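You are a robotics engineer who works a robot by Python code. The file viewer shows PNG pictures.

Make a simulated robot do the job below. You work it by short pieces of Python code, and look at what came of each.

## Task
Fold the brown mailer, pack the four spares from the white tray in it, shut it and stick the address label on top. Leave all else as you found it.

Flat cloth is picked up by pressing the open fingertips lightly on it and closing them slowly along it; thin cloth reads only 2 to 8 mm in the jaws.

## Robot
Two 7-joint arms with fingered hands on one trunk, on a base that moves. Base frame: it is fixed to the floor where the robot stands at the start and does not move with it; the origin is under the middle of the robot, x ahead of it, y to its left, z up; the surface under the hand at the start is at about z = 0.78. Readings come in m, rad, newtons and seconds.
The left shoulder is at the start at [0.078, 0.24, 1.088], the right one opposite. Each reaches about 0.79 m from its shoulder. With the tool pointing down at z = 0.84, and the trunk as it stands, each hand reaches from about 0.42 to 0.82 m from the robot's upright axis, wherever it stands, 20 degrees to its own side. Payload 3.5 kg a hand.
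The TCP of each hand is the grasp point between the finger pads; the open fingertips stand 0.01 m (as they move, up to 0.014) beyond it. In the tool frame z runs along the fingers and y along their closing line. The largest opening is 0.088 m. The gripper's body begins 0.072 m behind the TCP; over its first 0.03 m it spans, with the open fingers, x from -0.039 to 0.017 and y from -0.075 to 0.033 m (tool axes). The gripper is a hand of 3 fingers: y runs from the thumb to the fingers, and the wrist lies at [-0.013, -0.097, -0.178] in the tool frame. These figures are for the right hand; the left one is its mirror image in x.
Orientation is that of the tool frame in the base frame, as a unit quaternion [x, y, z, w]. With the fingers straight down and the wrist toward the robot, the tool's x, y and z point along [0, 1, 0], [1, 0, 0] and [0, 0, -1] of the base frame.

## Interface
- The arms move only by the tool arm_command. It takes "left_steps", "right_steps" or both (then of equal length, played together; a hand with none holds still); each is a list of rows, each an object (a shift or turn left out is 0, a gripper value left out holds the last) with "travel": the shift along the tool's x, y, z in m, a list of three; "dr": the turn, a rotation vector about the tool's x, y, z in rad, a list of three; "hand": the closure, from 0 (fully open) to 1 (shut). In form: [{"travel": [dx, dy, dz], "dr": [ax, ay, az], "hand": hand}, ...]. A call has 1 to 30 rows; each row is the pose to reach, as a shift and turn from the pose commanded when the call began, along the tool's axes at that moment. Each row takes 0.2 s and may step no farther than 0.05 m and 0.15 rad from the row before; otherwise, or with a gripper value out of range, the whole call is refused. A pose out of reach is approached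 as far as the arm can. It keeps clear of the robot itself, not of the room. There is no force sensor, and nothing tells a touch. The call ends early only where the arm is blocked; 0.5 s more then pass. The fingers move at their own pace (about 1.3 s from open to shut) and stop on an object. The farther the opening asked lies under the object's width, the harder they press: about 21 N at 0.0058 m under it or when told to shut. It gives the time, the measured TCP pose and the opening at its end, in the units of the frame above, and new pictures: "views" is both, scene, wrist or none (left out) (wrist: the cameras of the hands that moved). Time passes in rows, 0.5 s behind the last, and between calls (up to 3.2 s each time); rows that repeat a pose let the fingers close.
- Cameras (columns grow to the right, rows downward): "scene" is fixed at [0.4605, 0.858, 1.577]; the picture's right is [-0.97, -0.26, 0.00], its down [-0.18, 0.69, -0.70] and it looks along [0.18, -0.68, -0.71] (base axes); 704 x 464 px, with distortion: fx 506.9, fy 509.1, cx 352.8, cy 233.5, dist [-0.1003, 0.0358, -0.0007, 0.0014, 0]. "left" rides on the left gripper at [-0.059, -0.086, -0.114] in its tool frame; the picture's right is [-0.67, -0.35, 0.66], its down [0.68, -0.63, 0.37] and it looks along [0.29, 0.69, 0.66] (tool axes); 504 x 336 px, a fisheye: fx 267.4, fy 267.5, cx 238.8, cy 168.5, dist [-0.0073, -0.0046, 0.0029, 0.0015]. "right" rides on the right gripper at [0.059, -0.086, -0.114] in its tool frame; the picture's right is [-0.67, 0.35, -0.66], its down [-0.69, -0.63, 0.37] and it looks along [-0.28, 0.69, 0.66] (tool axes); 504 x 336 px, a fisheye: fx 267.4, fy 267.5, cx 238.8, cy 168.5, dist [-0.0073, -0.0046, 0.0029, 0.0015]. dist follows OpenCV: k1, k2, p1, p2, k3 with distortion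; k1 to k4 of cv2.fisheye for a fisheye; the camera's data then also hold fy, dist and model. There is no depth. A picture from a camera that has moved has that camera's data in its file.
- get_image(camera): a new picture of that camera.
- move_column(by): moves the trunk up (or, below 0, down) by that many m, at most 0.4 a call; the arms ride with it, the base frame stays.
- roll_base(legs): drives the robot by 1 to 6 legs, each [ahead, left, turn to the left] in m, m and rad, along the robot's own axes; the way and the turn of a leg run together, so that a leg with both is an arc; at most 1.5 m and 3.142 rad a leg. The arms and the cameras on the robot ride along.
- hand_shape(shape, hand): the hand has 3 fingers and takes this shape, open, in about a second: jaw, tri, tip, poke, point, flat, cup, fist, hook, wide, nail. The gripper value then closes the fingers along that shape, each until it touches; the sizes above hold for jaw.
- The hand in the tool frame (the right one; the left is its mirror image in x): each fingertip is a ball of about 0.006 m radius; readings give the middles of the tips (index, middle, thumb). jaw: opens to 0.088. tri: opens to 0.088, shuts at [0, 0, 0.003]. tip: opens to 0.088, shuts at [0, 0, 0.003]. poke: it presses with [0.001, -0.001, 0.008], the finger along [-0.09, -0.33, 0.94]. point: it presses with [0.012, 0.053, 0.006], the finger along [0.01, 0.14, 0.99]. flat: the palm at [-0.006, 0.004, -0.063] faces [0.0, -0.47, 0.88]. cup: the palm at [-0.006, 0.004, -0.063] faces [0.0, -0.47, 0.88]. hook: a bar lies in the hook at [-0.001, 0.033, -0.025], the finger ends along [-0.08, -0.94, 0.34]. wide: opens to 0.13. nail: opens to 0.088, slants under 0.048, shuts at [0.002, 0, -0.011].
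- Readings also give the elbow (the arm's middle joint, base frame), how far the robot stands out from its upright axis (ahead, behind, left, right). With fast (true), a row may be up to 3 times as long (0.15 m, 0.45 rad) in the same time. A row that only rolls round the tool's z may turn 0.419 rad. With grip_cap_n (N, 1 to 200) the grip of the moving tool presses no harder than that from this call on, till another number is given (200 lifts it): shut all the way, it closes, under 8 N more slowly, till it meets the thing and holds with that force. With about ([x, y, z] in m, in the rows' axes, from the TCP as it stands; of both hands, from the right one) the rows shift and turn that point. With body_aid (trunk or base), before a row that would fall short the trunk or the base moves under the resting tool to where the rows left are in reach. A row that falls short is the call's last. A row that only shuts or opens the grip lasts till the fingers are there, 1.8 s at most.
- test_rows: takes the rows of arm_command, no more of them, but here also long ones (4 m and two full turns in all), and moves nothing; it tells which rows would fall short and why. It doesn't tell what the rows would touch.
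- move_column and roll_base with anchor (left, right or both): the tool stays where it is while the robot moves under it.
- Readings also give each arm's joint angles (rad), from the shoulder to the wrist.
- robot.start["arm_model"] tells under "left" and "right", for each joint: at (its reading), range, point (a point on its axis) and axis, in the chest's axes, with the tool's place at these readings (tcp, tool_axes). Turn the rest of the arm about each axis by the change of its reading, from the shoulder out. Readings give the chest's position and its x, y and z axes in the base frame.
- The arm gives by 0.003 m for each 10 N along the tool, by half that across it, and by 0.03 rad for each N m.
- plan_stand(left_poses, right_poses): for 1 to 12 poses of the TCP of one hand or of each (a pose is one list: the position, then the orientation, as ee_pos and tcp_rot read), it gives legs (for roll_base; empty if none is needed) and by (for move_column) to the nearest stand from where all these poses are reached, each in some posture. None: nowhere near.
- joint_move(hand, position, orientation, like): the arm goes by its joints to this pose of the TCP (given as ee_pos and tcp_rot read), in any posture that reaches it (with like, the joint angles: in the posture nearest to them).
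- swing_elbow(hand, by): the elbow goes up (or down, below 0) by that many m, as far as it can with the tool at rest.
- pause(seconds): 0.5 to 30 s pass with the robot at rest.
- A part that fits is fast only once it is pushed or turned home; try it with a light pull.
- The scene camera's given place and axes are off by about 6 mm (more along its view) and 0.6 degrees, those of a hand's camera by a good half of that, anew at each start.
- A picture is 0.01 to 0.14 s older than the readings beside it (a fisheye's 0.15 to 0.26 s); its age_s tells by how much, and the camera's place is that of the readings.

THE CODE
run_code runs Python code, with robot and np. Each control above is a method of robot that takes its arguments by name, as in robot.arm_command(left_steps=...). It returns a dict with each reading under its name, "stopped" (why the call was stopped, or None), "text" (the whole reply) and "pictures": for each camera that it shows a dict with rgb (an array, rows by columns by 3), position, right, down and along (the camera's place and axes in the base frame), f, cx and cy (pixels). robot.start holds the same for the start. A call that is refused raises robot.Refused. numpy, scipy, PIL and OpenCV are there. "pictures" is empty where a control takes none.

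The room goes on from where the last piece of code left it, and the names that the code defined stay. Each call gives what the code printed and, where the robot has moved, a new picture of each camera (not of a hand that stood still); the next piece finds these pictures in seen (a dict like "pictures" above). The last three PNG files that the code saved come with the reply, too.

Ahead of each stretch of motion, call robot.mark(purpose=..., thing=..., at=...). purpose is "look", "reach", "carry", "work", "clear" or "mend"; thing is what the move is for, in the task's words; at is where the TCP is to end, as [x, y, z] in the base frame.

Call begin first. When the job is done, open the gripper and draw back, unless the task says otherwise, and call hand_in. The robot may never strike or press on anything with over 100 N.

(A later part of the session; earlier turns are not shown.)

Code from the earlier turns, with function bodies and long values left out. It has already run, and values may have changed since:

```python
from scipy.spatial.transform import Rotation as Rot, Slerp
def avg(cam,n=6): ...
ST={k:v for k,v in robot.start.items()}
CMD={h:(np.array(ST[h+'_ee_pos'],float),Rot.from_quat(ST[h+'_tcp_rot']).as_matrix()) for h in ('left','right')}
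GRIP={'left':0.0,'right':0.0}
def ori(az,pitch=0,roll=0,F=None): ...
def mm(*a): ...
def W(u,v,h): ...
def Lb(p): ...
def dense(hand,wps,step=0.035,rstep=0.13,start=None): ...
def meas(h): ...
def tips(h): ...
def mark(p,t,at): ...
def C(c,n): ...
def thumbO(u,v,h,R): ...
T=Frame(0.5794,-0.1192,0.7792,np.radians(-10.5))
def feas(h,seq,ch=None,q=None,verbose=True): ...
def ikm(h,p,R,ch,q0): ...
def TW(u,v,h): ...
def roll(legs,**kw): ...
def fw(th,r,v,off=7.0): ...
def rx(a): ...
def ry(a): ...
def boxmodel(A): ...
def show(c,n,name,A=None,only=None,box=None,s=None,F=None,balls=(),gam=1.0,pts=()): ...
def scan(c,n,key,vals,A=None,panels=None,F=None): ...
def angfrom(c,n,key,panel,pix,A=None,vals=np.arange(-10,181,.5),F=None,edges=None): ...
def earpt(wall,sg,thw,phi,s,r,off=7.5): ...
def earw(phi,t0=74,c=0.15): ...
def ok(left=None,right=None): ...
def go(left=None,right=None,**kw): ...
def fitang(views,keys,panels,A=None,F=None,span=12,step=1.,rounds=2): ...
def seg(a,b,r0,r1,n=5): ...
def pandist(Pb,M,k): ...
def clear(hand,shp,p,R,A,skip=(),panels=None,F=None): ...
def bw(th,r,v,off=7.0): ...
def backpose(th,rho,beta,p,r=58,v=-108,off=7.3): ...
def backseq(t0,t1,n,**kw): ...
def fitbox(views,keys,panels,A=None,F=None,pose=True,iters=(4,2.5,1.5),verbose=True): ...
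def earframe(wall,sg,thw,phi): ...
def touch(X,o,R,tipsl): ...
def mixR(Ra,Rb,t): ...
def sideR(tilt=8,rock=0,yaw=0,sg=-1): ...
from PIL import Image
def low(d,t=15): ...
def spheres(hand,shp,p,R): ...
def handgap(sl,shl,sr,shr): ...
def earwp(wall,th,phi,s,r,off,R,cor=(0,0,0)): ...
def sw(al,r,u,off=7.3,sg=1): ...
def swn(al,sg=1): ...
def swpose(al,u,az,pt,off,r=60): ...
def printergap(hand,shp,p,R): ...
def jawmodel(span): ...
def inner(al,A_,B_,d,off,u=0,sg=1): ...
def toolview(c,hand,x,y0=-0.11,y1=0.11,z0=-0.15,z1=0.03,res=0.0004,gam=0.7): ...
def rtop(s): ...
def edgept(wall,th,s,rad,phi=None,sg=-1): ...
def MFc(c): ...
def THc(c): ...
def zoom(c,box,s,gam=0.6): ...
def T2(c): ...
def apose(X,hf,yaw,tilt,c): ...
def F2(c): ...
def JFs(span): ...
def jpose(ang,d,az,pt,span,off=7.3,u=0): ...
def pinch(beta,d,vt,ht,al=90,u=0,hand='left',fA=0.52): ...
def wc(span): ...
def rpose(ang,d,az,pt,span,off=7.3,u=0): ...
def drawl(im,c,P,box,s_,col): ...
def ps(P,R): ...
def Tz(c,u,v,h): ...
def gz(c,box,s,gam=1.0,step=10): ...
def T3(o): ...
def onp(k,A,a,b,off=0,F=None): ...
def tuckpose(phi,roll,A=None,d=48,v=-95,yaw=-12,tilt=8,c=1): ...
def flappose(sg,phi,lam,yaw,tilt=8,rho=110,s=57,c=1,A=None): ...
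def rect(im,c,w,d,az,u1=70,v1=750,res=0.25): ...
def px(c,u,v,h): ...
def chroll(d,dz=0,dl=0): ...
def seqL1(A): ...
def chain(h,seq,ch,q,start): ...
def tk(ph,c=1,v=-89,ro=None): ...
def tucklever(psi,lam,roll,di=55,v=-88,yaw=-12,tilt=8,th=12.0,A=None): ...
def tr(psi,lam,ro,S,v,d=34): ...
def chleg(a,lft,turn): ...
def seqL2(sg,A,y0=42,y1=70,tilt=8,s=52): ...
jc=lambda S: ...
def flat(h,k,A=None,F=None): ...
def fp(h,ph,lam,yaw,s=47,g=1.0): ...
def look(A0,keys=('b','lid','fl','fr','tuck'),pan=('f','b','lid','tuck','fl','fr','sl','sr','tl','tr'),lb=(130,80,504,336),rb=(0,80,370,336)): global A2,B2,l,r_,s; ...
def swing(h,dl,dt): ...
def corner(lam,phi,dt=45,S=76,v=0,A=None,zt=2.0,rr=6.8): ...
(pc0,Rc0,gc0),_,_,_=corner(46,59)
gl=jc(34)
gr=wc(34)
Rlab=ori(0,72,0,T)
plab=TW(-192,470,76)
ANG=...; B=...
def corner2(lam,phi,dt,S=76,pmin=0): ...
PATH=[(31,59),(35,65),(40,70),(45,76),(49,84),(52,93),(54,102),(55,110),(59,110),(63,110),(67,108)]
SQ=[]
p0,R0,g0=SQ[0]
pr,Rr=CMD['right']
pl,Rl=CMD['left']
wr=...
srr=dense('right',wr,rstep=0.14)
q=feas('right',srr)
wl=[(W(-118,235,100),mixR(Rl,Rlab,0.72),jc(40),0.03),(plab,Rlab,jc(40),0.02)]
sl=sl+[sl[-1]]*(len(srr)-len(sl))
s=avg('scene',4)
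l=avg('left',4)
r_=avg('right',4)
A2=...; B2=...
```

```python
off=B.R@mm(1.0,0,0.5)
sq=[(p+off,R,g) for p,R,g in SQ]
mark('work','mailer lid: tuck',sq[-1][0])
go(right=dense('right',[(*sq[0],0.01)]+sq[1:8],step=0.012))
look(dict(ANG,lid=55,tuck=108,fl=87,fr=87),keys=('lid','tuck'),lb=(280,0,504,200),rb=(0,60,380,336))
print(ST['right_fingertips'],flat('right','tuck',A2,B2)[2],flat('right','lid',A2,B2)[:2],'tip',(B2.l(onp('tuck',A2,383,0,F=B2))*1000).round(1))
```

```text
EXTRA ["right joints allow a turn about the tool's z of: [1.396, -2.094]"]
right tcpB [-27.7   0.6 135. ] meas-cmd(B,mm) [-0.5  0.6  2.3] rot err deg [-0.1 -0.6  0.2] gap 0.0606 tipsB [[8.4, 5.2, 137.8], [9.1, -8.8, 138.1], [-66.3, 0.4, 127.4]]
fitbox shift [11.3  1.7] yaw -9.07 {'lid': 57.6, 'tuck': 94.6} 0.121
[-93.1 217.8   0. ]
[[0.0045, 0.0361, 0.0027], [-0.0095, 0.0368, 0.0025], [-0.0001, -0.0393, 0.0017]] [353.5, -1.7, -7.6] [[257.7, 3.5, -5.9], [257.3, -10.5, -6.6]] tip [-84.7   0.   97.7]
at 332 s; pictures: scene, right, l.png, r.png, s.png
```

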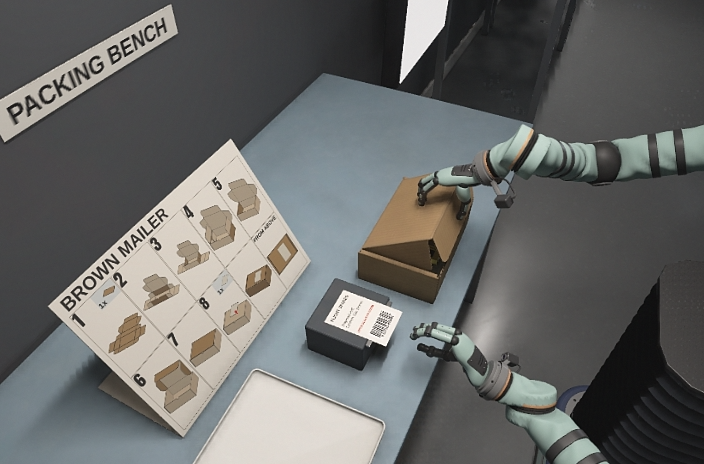

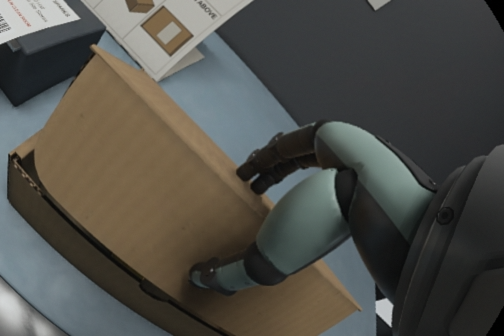

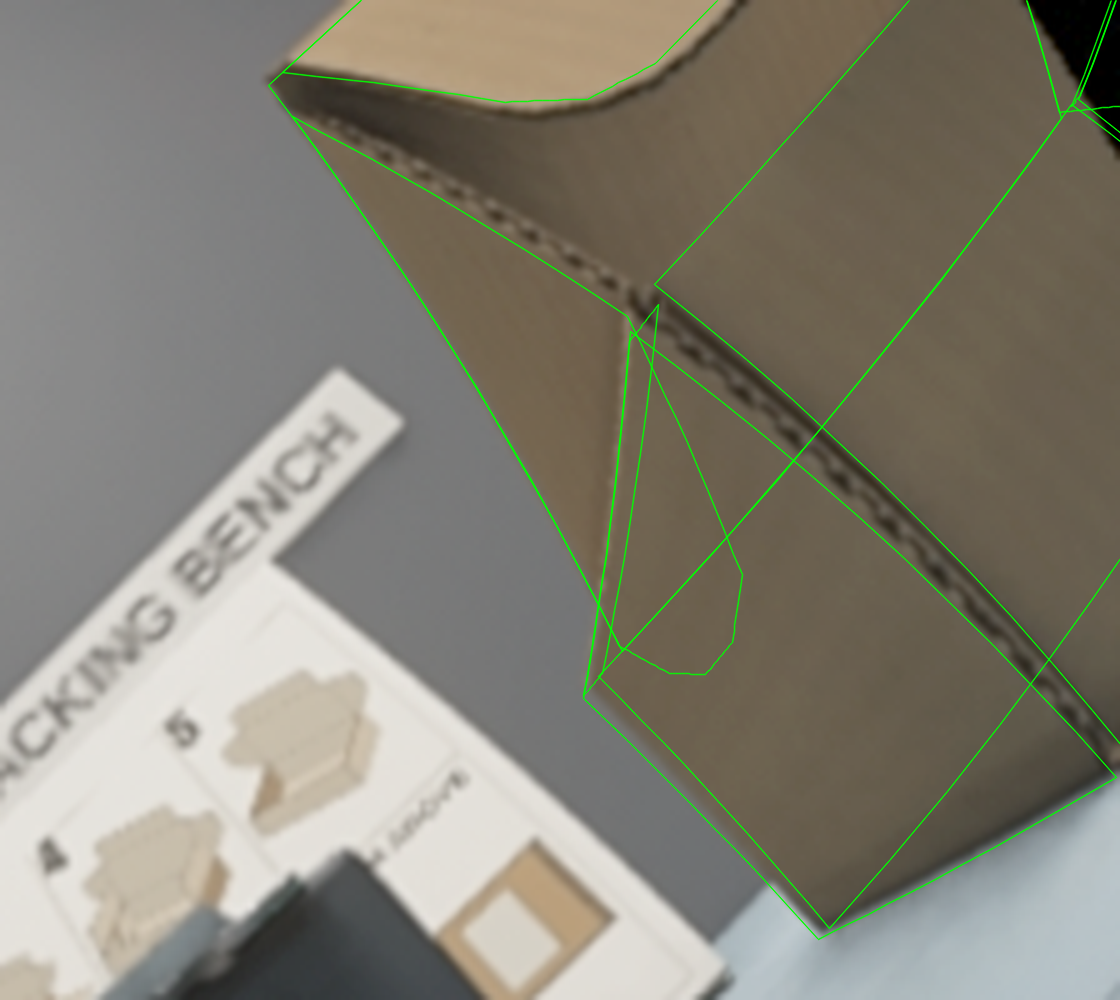

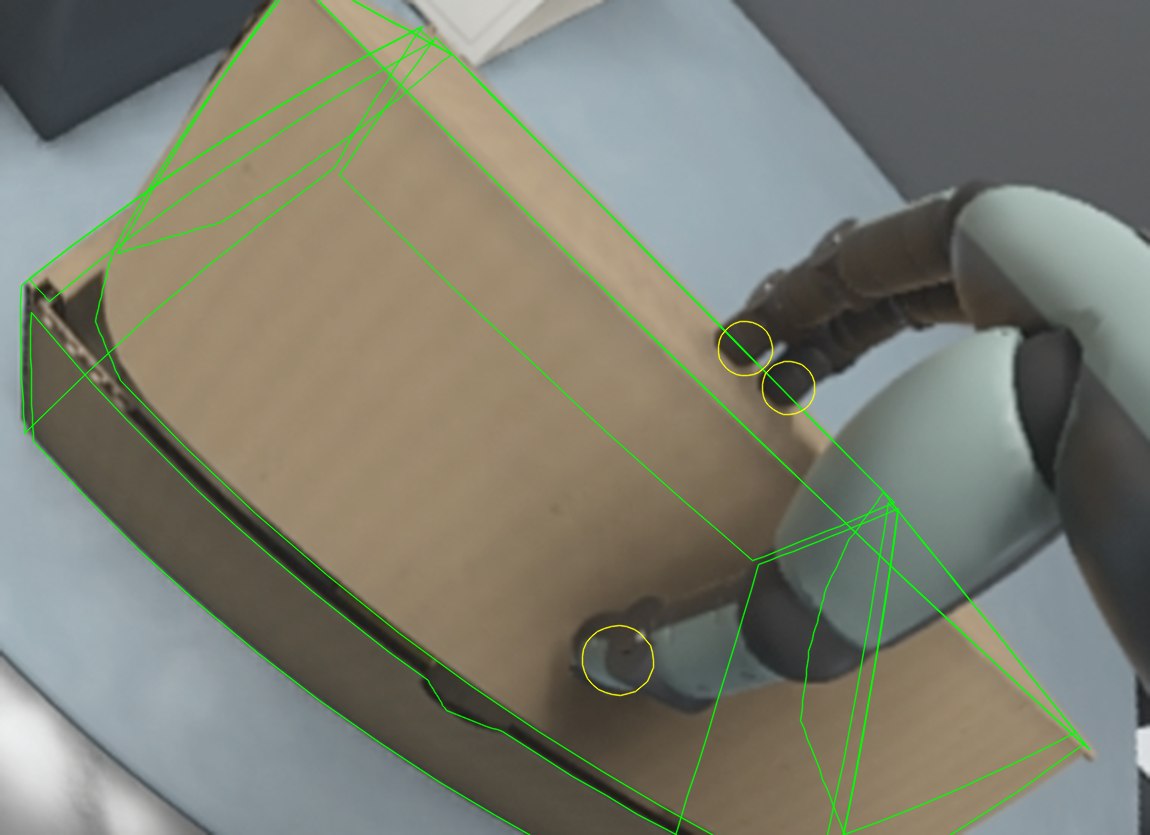

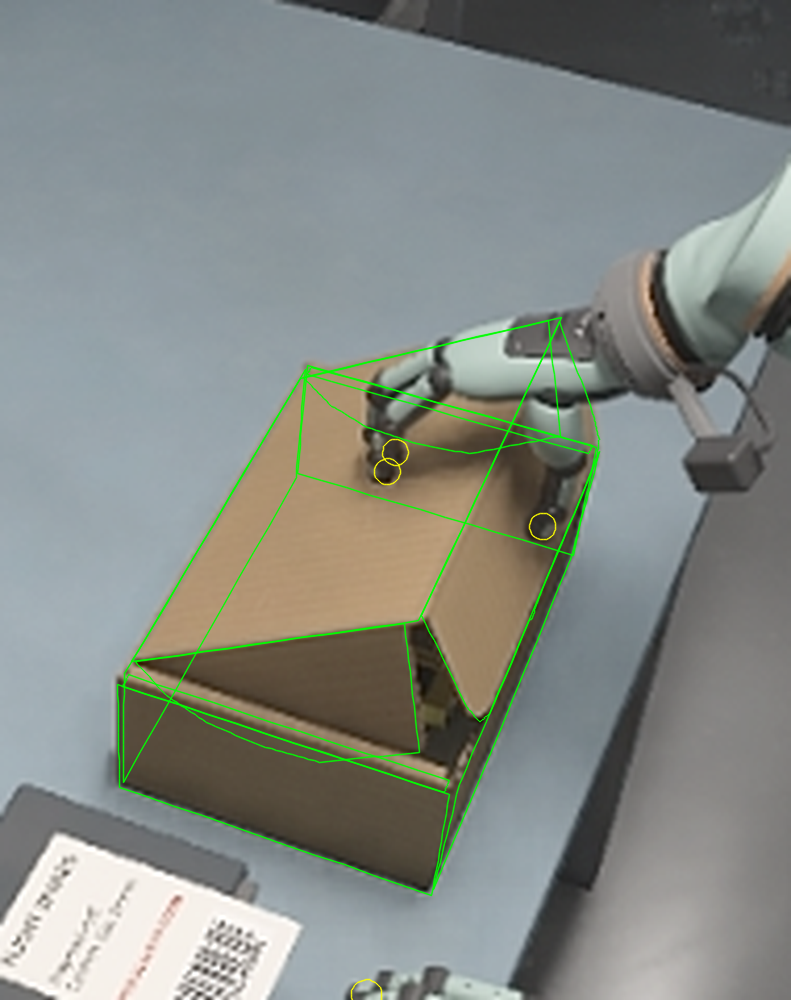

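```python
B,ANG=B2,dict(A2)
def corner3(lam,phi,dt,dl,rt=7.4,rf=6.3):
    A=dict(ANG,lid=lam,tuck=phi); th=onp('tuck',A,311+dt,-1,-rt); f=onp('lid',A,311-dl,-1,-rf); d=B.R.T@(f-th); S=np.linalg.norm(d)*1000
    pit=np.degrees(np.arctan2(d[2],d[0])); R=ori(0,pit+0.7); return (th+f)/2-R@mm(0,-1.2,2.1),R,S,pit,A
p,R,S0_,pit,A=corner3(57.6,94.6,42.5,53.5); print(Lb(p),S0_,pit,Lb(meas('right')[0]),Lb(CMD['right'][0]))
off=CMD['right'][0]-p
for lam,phi,dt,dl in((57.3,102,42,53),(57,109,41.5,52.5),(61,109,41.5,52.5),(65,109,41.5,52.5),(69,107,41.5,52.5)):
    p,R,S,pit,A=corner3(lam,phi,dt,dl); print(lam,phi,Lb(p),round(S,1),round(pit,1),'tip',Lb(onp('tuck',A,383,0)),low(clear('right',jawmodel(S/1000),p,R,A,panels=['f']),15))
p,R,S,pit,A=corner3(57,109,41.5,52.5); g=GRIP['right']+(S0_-S)/130
pc,Rc=CMD['right']
go(right=[((pc+p+off)/2,mixR(Rc,R,.5),GRIP['right']),(p+off,R,g),(p+off,R,g),(p+off,R,g)])
look(dict(ANG,lid=57.5,tuck=106),keys=('lid','tuck'),lb=(280,0,504,200),rb=(0,60,380,336))
print(ST['right_fingertips'],flat('right','tuck',A2,B2)[2],flat('right','lid',A2,B2)[:2],'tip',(B2.l(onp('tuck',A2,383,0,F=B2))*1000).round(1))
```

```text
[-39.1  -1.  134.8] 75.68849149437392 8.200454201649686 [-39.   -1.3 135. ] [-38.5  -1.9 132.7]
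57.3 102 [-36.8  -1.  134.3] 71.0 10.8 tip [-76.1  -0.   94.7] {}
57 109 [-34.4  -1.  134.1] 66.4 13.2 tip [-67.6  -0.   92.8] {}
61 109 [-38.   -1.  126.1] 66.4 17.2 tip [-68.3  -0.   82.6] {}
65 109 [-41.   -1.  117.8] 66.4 21.2 tip [-68.2  -0.   72.3] {}
69 107 [-44.2  -1.  109.5] 67.6 24.4 tip [-69.9   0.   62.1] {'thumb': (11, 'f')}
EXTRA ["right joints allow a turn about the tool's z of: [1.396, -2.269]"]
right tcpB [-34.3  -1.5 134.4] meas-cmd(B,mm) [-0.5  0.4  2.4] rot err deg [-0.  -0.3 -0. ] gap 0.0568 tipsB [[-0.2, 4.3, 138.8], [-0.8, -11.2, 139.7], [-68.5, -1.9, 123.2]]
fitbox shift [ 4.9 -1. ] yaw -8.83 {'lid': 57.4, 'tuck': 103.3} 0.121
[-88.2 216.9   0. ]
[[0.0058, 0.0342, 0.0041], [-0.0097, 0.0338, 0.0031], [-0.0004, -0.0359, 0.0025]] [354.9, -0.6, -8.5] [[260.0, 5.4, -5.3], [261.1, -10.1, -5.7]] tip [-74.6  -0.   93.8]
at 333 s; pictures: scene, right, l.png, r.png, s.png
```

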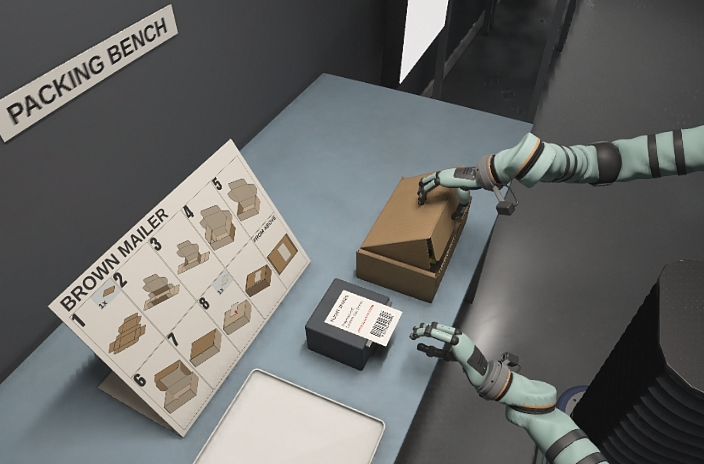

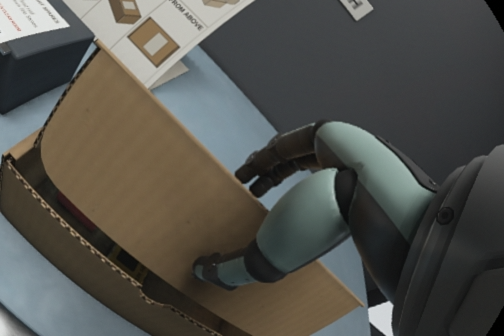

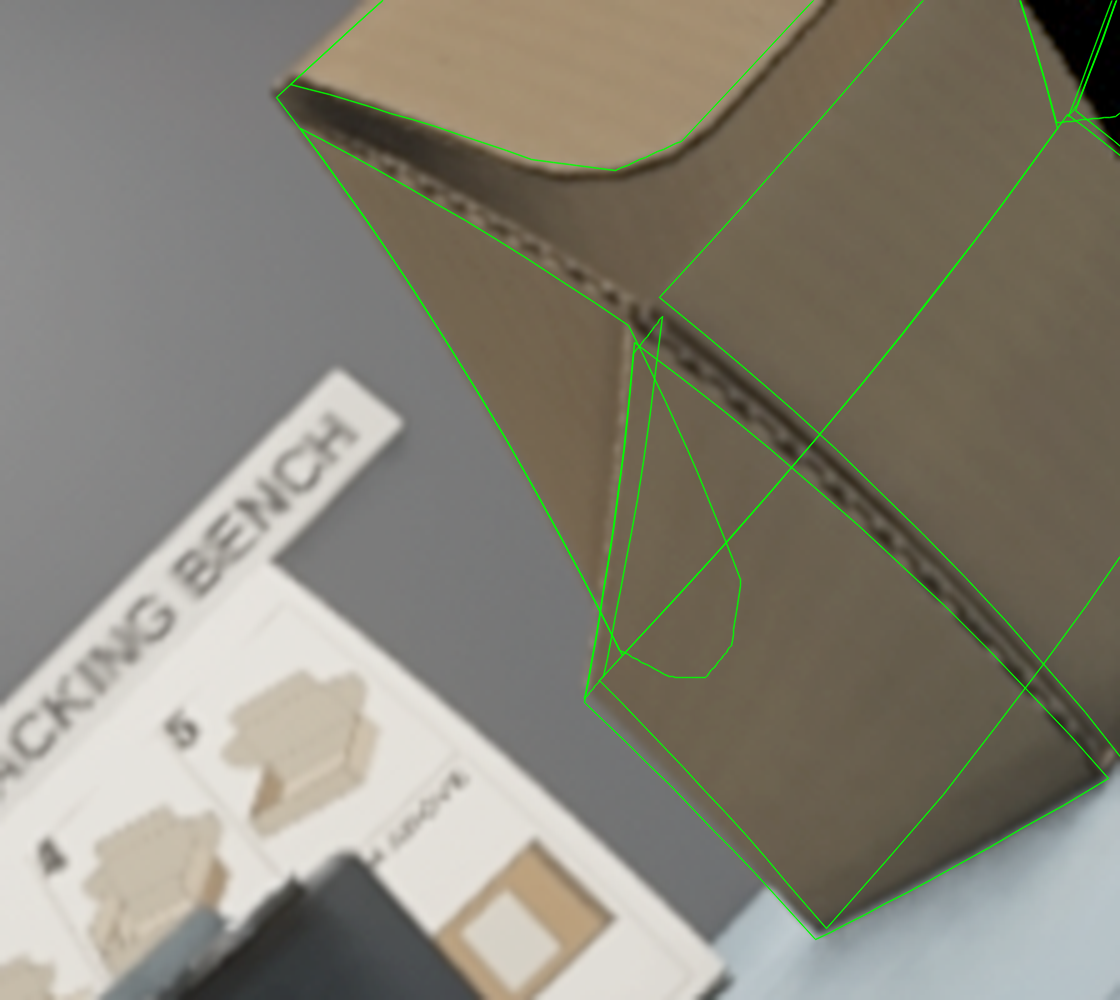

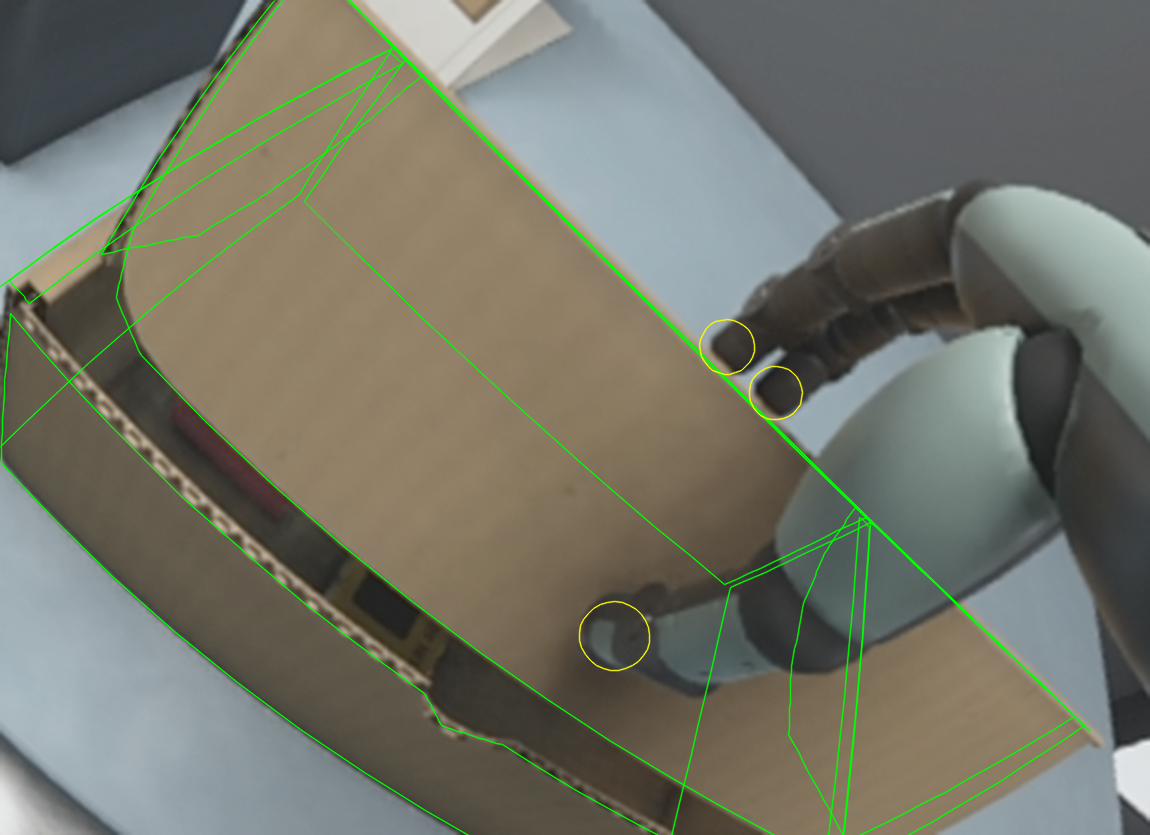

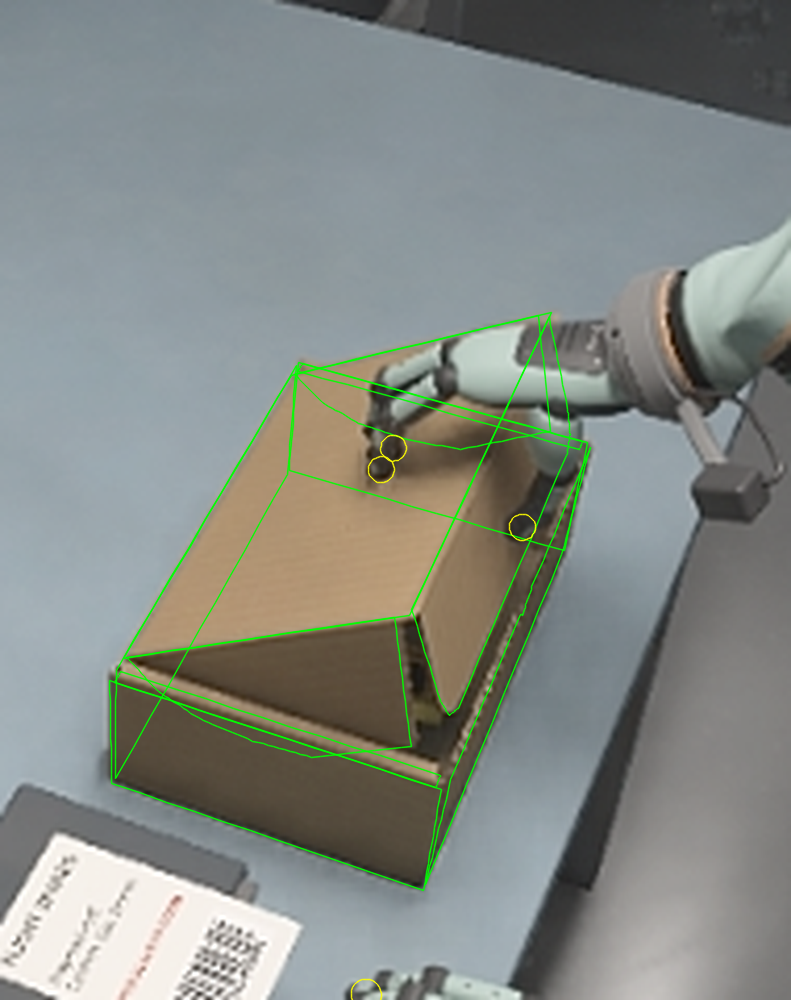

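```python
B,ANG=B2,dict(A2)
p,R,S0_,pit,A=corner3(57.4,103.3,43.9,50.5,8.5,5.5); print(Lb(p),S0_,pit,Lb(meas('right')[0]),Lb(CMD['right'][0]))
pc,Rc=CMD['right']; off=pc-p; dR=R.T@Rc; sq=[]
for lam,phi,dt,dl in((58,109,43.5,49),(60,109,43.5,49),(62.5,109,43.5,49),(65,109,43.5,49),(67.5,109,43.5,49)):
    p,R,S,pit,A=corner3(lam,phi,dt,dl,8.5,5.5); g=GRIP['right']+(S0_-S)/130; sq.append((p+off,R@dR,g))
    print(lam,phi,Lb(p),round(S,1),round(pit,1),'tip',Lb(onp('tuck',A,383,0)),low(clear('right',jawmodel(S/1000),p,R,A,panels=['f']),15))
sq=[(p,R,sq[0][2]) for p,R,g in sq]
go(right=[sq[0]]+sq)
look(dict(ANG,lid=67,tuck=106),keys=('lid','tuck'),lb=(280,0,504,200),rb=(0,60,380,336))
print(ST['right_fingertips'],flat('right','tuck',A2,B2)[2],flat('right','lid',A2,B2)[:2],'tip',(B2.l(onp('tuck',A2,383,0,F=B2))*1000).round(1))
```

```text
[-38.7  -1.  133.5] 69.90618184861722 13.272338911942361 [-39.2  -0.3 134.4] [-38.7  -0.7 132. ]
58 109 [-38.   -1.  131.9] 65.4 17.0 tip [-67.9   0.   90.3] {}
60 109 [-39.8  -1.  127.8] 65.4 19.0 tip [-68.2   0.   85.1] {}
62.5 109 [-41.8  -1.  122.5] 65.4 21.5 tip [-68.3  -0.   78.7] {}
65 109 [-43.6  -1.  117.2] 65.4 24.0 tip [-68.2   0.   72.3] {}
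67.5 109 [-45.1  -1.  111.8] 65.4 26.5 tip [-67.8  -0.   65.8] {'thumb': (13, 'f')}
EXTRA ["right joints allow a turn about the tool's z of: [1.222, -3.84]"]
right tcpB [-45.4  -0.7 113.7] meas-cmd(B,mm) [-0.2  0.1  3.4] rot err deg [-0.3 -0.4 -0. ] gap 0.0527 tipsB [[-14.5, 3.6, 124.9], [-16.0, -11.2, 126.5], [-72.3, -0.0, 96.7]]
fitbox shift [0.4 0.5] yaw -8.77 {'lid': 67.1, 'tuck': 106.7} 0.104
[-87.8 217.5   0. ]
[[0.0043, 0.0326, 0.0044], [-0.0105, 0.032, 0.0023], [0.0006, -0.0317, 0.0026]] [353.7, -0.5, -5.2] [[261.4, 3.1, -6.0], [263.5, -11.7, -6.9]] tip [-70.7  -0.   67. ]
at 335 s; pictures: scene, right, l.png, r.png, s.png
```

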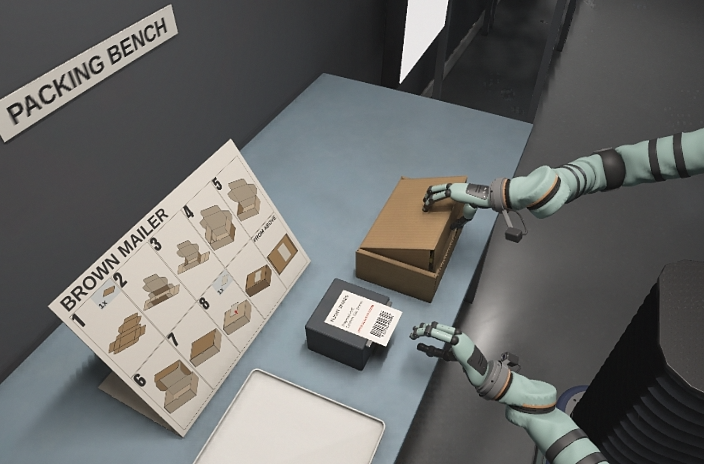

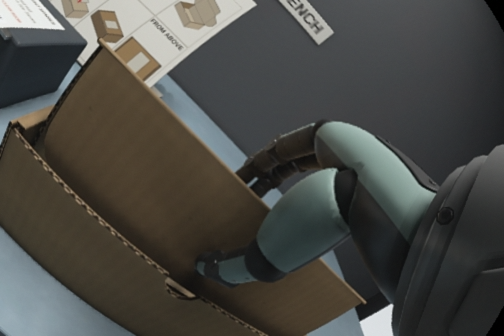

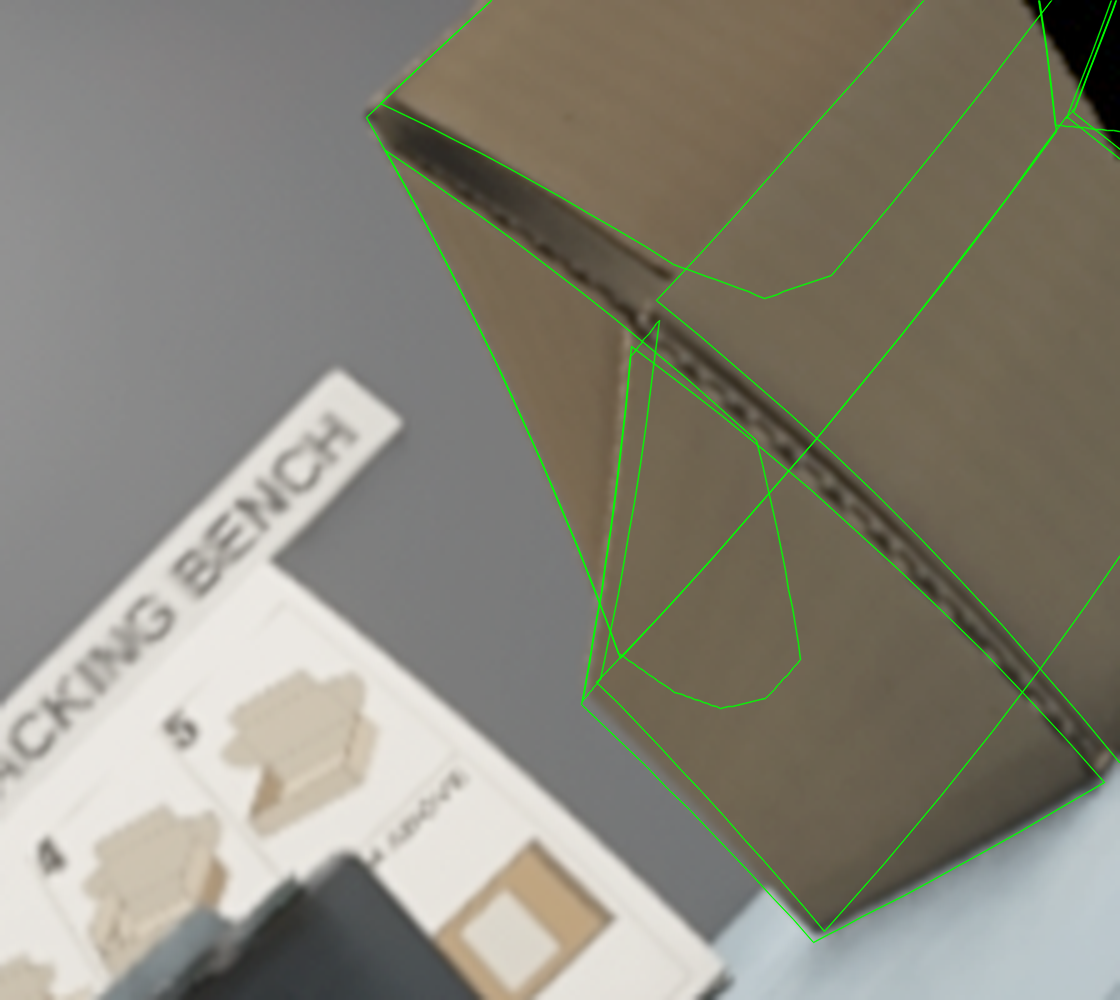

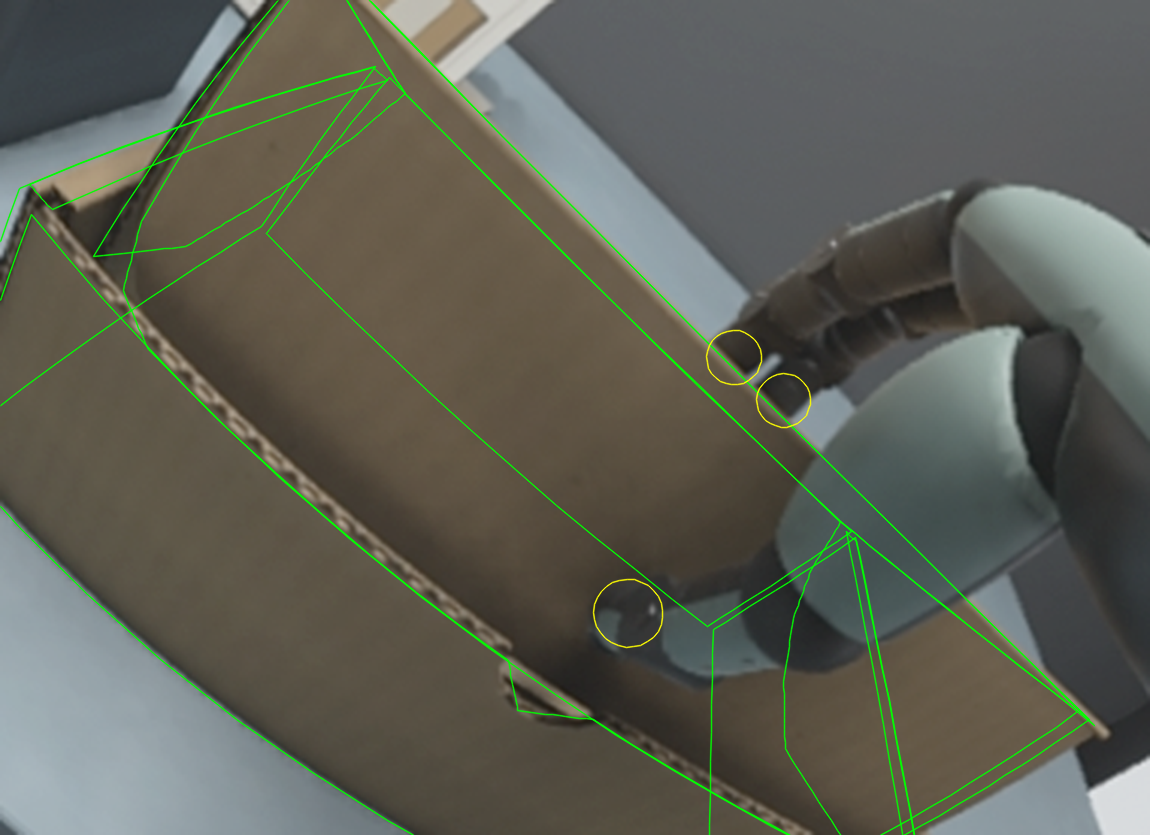

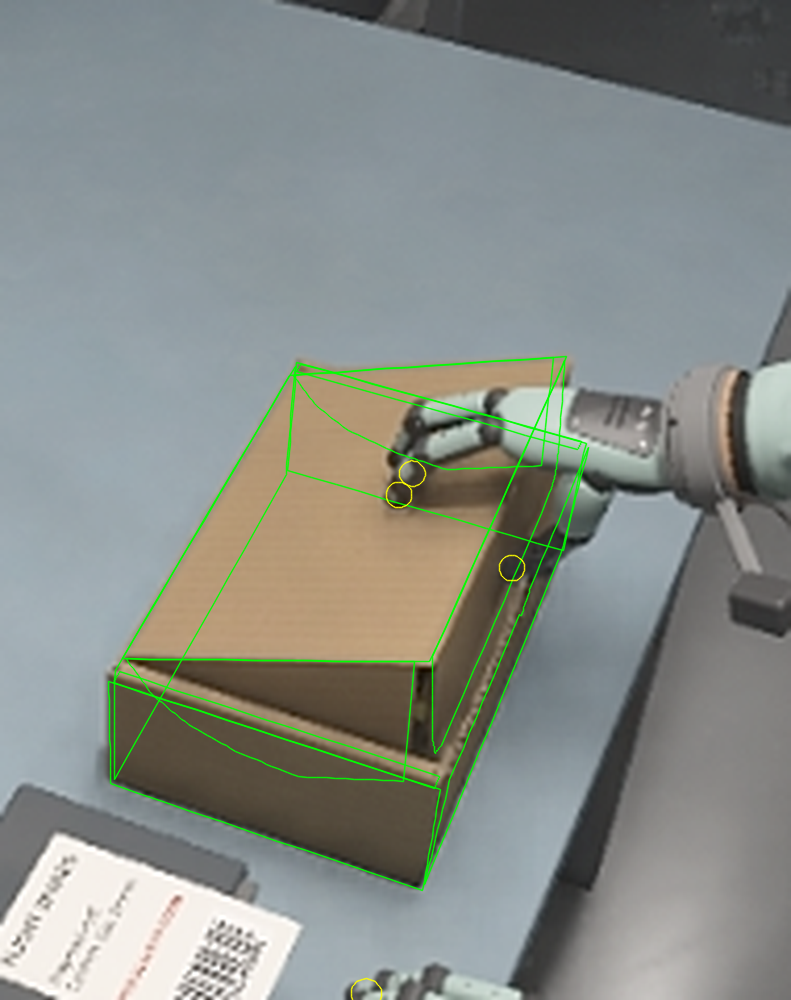

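```python
B,ANG=B2,dict(A2)
def lidpress(lam,dl,S,pit,v=-4,rf=6.3):
    A=dict(ANG,lid=lam,tuck=float(np.interp(lam,[67,75,90],[100,96,85]))); f=onp('lid',A,311-dl,v,-rf); R=ori(0,pit)
    return f-R@mm(-2.5,S/2,3.2),R,A
pc,Rc=CMD['right']; p,R,A=lidpress(67.1,48.5,64.5,27.2); off=pc-p; print(B.R.T@off*1000,np.degrees(Rot.from_matrix(R.T@Rc).as_rotvec()))
off=B.R@mm(0.3,0,-3.0); sq=[]
for lam,S,pit in((68.5,70,24),(70,78,19),(72,86,14),(75,90,9),(78.5,90,5),(82,90,2),(85,90,0),(88,90,-1),(90,90,-2),(91.3,90,-2)):
    p,R,A=lidpress(lam,48,S,pit); sq.append((p+off,R,wc(S))); print(lam,Lb(p),low(clear('right',jawmodel(S/1000),p,R,A,panels=['f','tuck']),15))
mark('work','mailer lid',sq[-1][0])
go(right=sq+[sq[-1]])
look(dict(ANG,lid=90,tuck=86),keys=('lid',),pan=('f','b','lid','sl','sr','tl','tr'),lb=(280,0,504,200),rb=(0,60,380,336))
print(ST['right_fingertips'],flat('right','lid',A2,B2)[:2])
```

```text
[ 0.346   0.3139 -3.4193] [ 0.032  -0.0875  0.2888]
68.5 [-50.7  -1.5 112.2] {'thumb': (1, 'tuck')}
70 [-56.5  -1.5 111.3] {'thumb': (12, 'tuck')}
72 [-62.5  -1.5 110.2] {}
75 [-66.8  -1.5 108.4] {}
78.5 [-68.8  -1.5 105.3] {}
82 [-70.3  -1.5 101.3] {}
85 [-71.1  -1.5  97.4] {}
88 [-71.8  -1.5  92.7] {}
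90 [-72.   -1.5  89.8] {}
91.3 [-72.1  -1.5  87.4] {}
EXTRA ["right joints allow a turn about the tool's z of: [1.396, -1.92]"]
right tcpB [-70.3  -1.4  88.4] meas-cmd(B,mm) [1.5 0.1 4. ] rot err deg [-0.2 -1.2  0. ] gap 0.0778 tipsB [[-26.4, 3.7, 84.2], [-22.7, -11.8, 85.1], [-114.8, -1.2, 86.2]]
fitbox shift [-1.1 -0.8] yaw -9.17 {'lid': 91.8} 0.145
[-88.9 216.6   0. ]
[[0.0052, 0.0439, 0.0036], [-0.0103, 0.0476, 0.0027], [0.0003, -0.0445, 0.0028]] [[261.1, 4.4, -8.7], [257.2, -11.1, -9.5]]
at 338 s; pictures: scene, right, l.png, r.png, s.png
```

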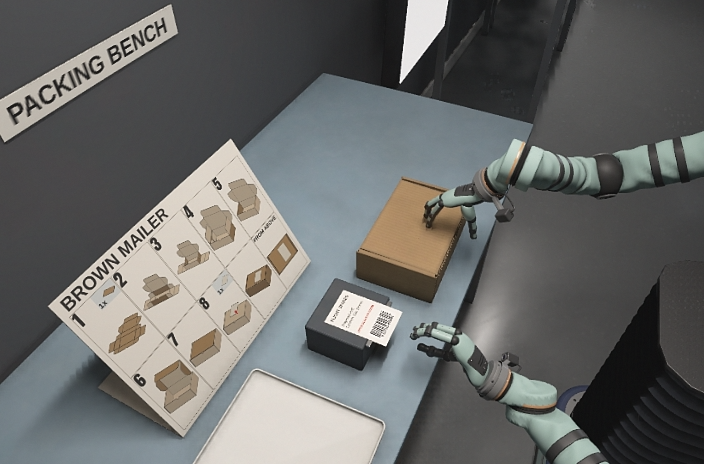

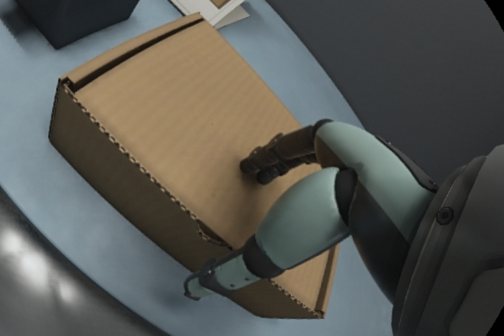

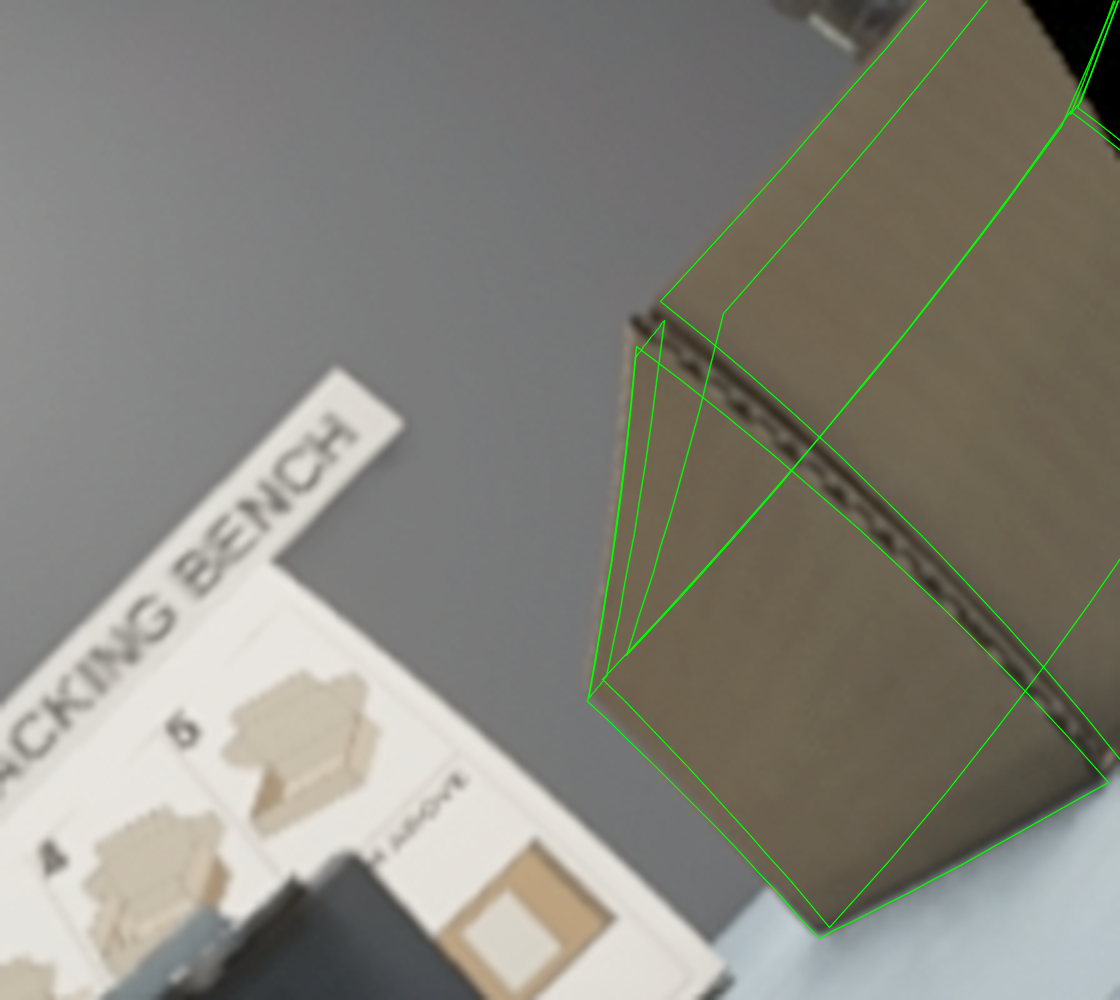

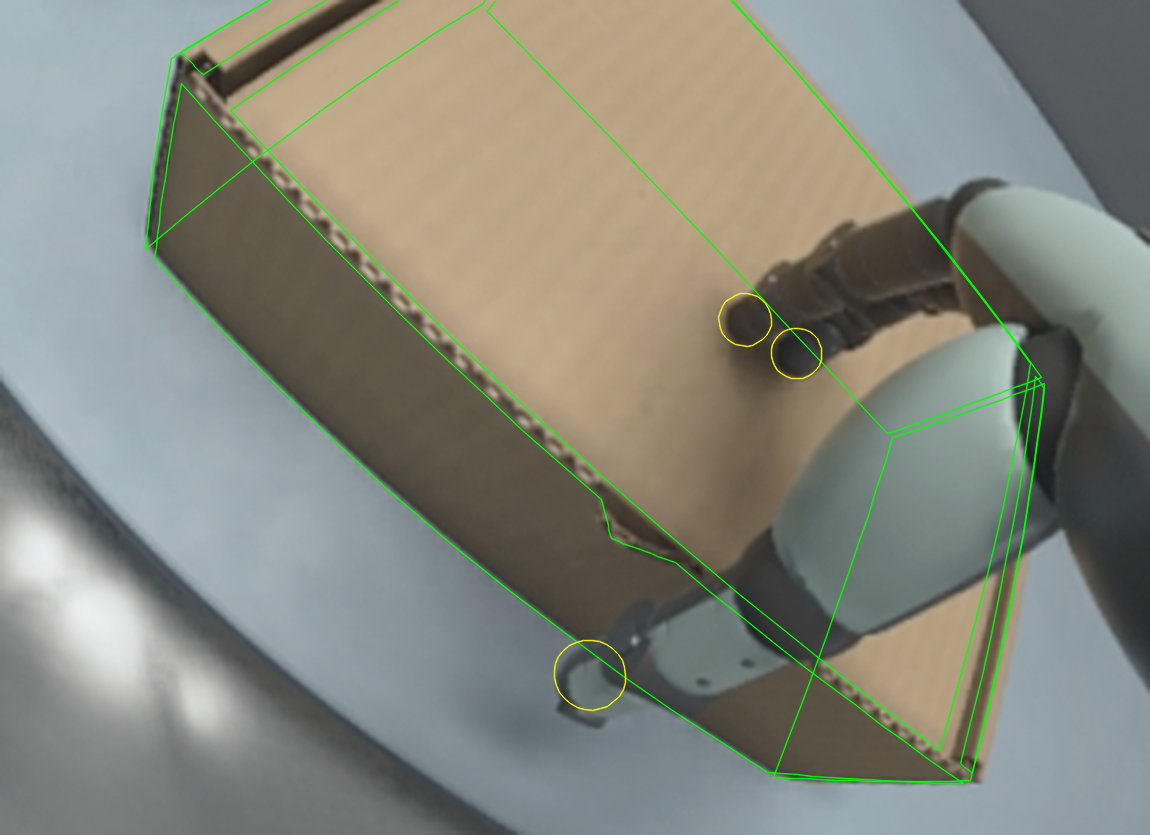

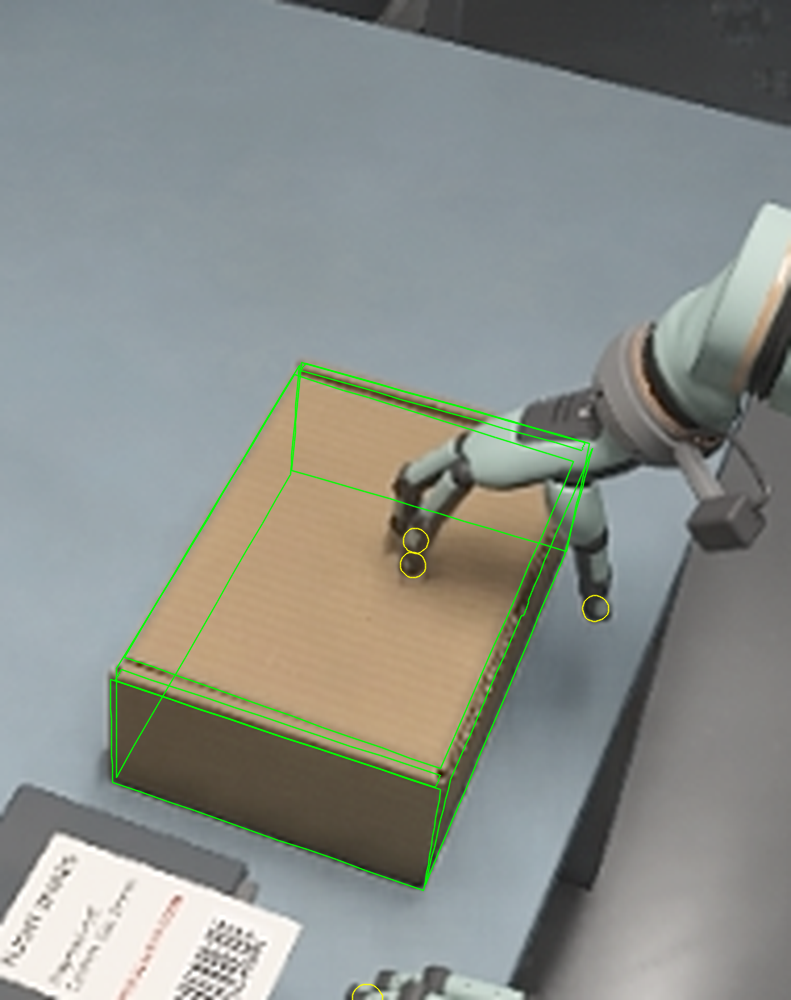

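```python
B,ANG=B2,dict(A2,lid=90.3)
s6=avg('scene',8); l6=avg('left',8)
Image.fromarray(gz(s6,(315,280,410,355),11,0.8,5)).save('a.png')
Image.fromarray(gz(l6,(250,160,360,250),10,0.5,5)).save('b.png')
```

```text
at 338 s; pictures: a.png, b.png
```

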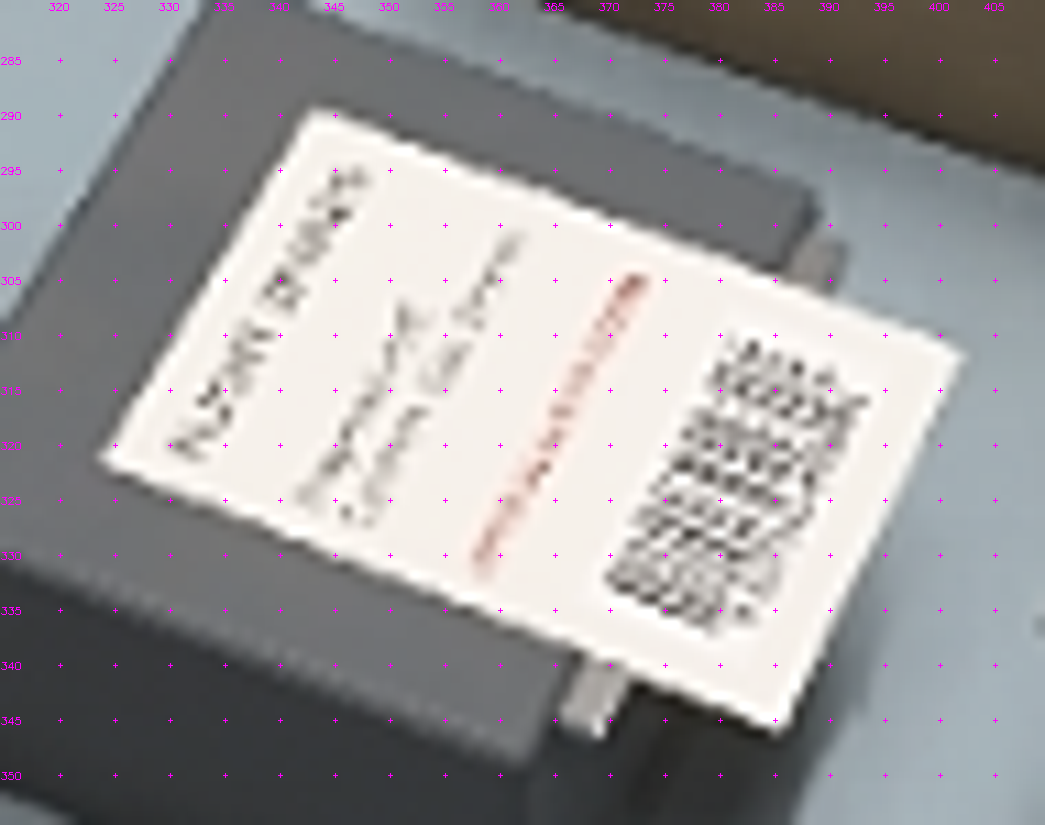

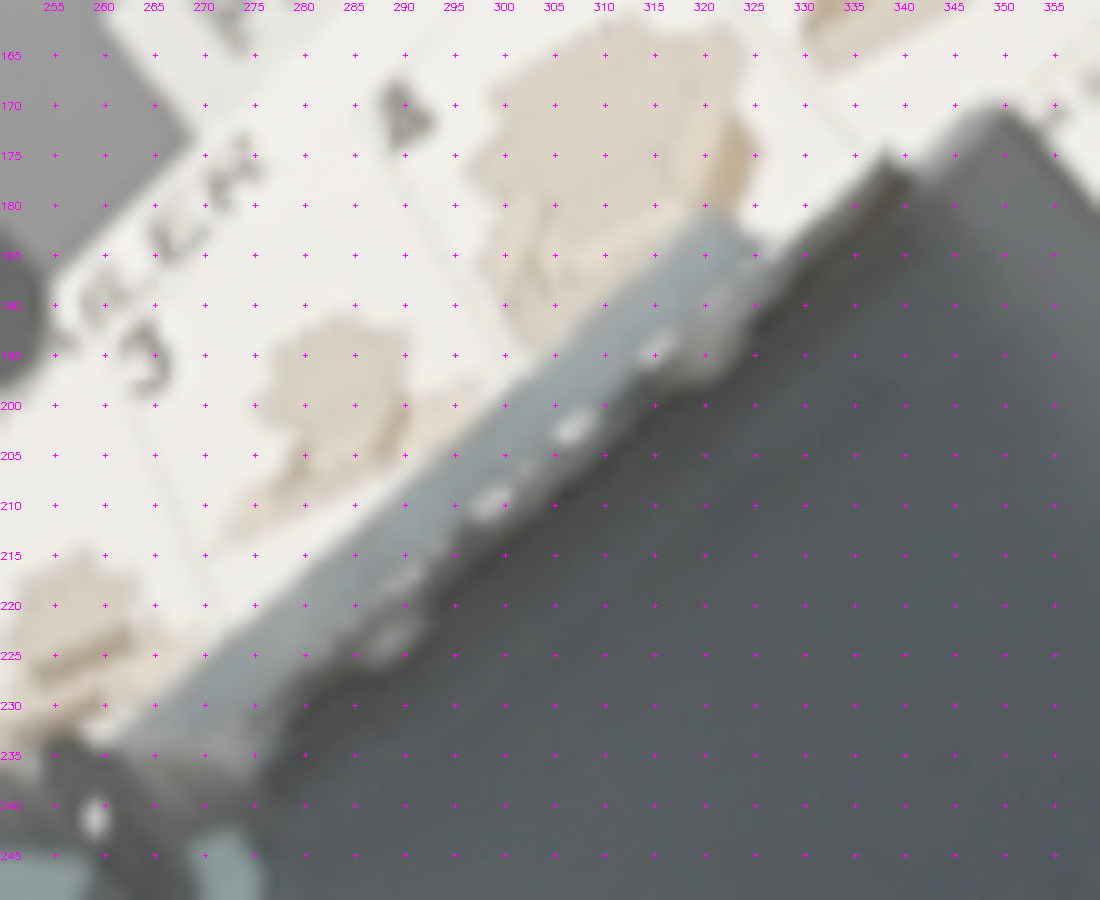

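```python
cs=C(s6,'scene'); cl=C(l6,'left')
print('front right',T3([(cs,402.5,311.8),(cl,320,179.5)]))
print('bar right end',T3([(cs,391.8,302),(cl,338,174.5)]))
for h in(72,73,74):
    print(h,[Tz(cs,*q,h).round(1).tolist() for q in((402.5,311.8),(385.7,346.4),(323.2,321.2),(343,289))],'bar',Tz(cs,369,346.7,h-1).round(1),Tz(cs,365.3,345,h-1).round(1))
print(T.l(cl['position'])*1000)
for h in(72,73,74): print(h,[Tz(cl,*q,h).round(1).tolist() for q in((320,179.5),(300,198),(270,225))])
```

```text
front right (array([-143.6,  431.8,   75. ]), array([0.7, 0.7]))
bar right end (array([-118.6,  420.6,   74.7]), array([0.2, 0.2]))
72 [[-143.0, 430.5, 72.0], [-144.0, 507.2, 72.0], [-27.4, 507.6, 72.0], [-27.0, 430.3, 72.0]] bar [-119.1  519.    71. ] [-112.2  518.7   71. ]
73 [[-143.2, 431.2, 73.0], [-144.2, 507.8, 73.0], [-27.8, 508.2, 73.0], [-27.4, 431.0, 73.0]] bar [-119.3  519.6   72. ] [-112.4  519.2   72. ]
74 [[-143.4, 431.9, 74.0], [-144.4, 508.3, 74.0], [-28.2, 508.8, 74.0], [-27.7, 431.6, 74.0]] bar [-119.5  520.1   73. ] [-112.7  519.8   73. ]
[-323.9855  413.2395   29.6067]
72 [[-157.2, 429.9, 72.0], [-157.0, 447.7, 72.0], [-156.0, 475.9, 72.0]]
73 [[-153.2, 430.3, 73.0], [-153.1, 448.5, 73.0], [-152.0, 477.4, 73.0]]
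74 [[-149.3, 430.7, 74.0], [-149.1, 449.3, 74.0], [-148.1, 478.8, 74.0]]
at 338 s; pictures: none, as the robot has not moved
```

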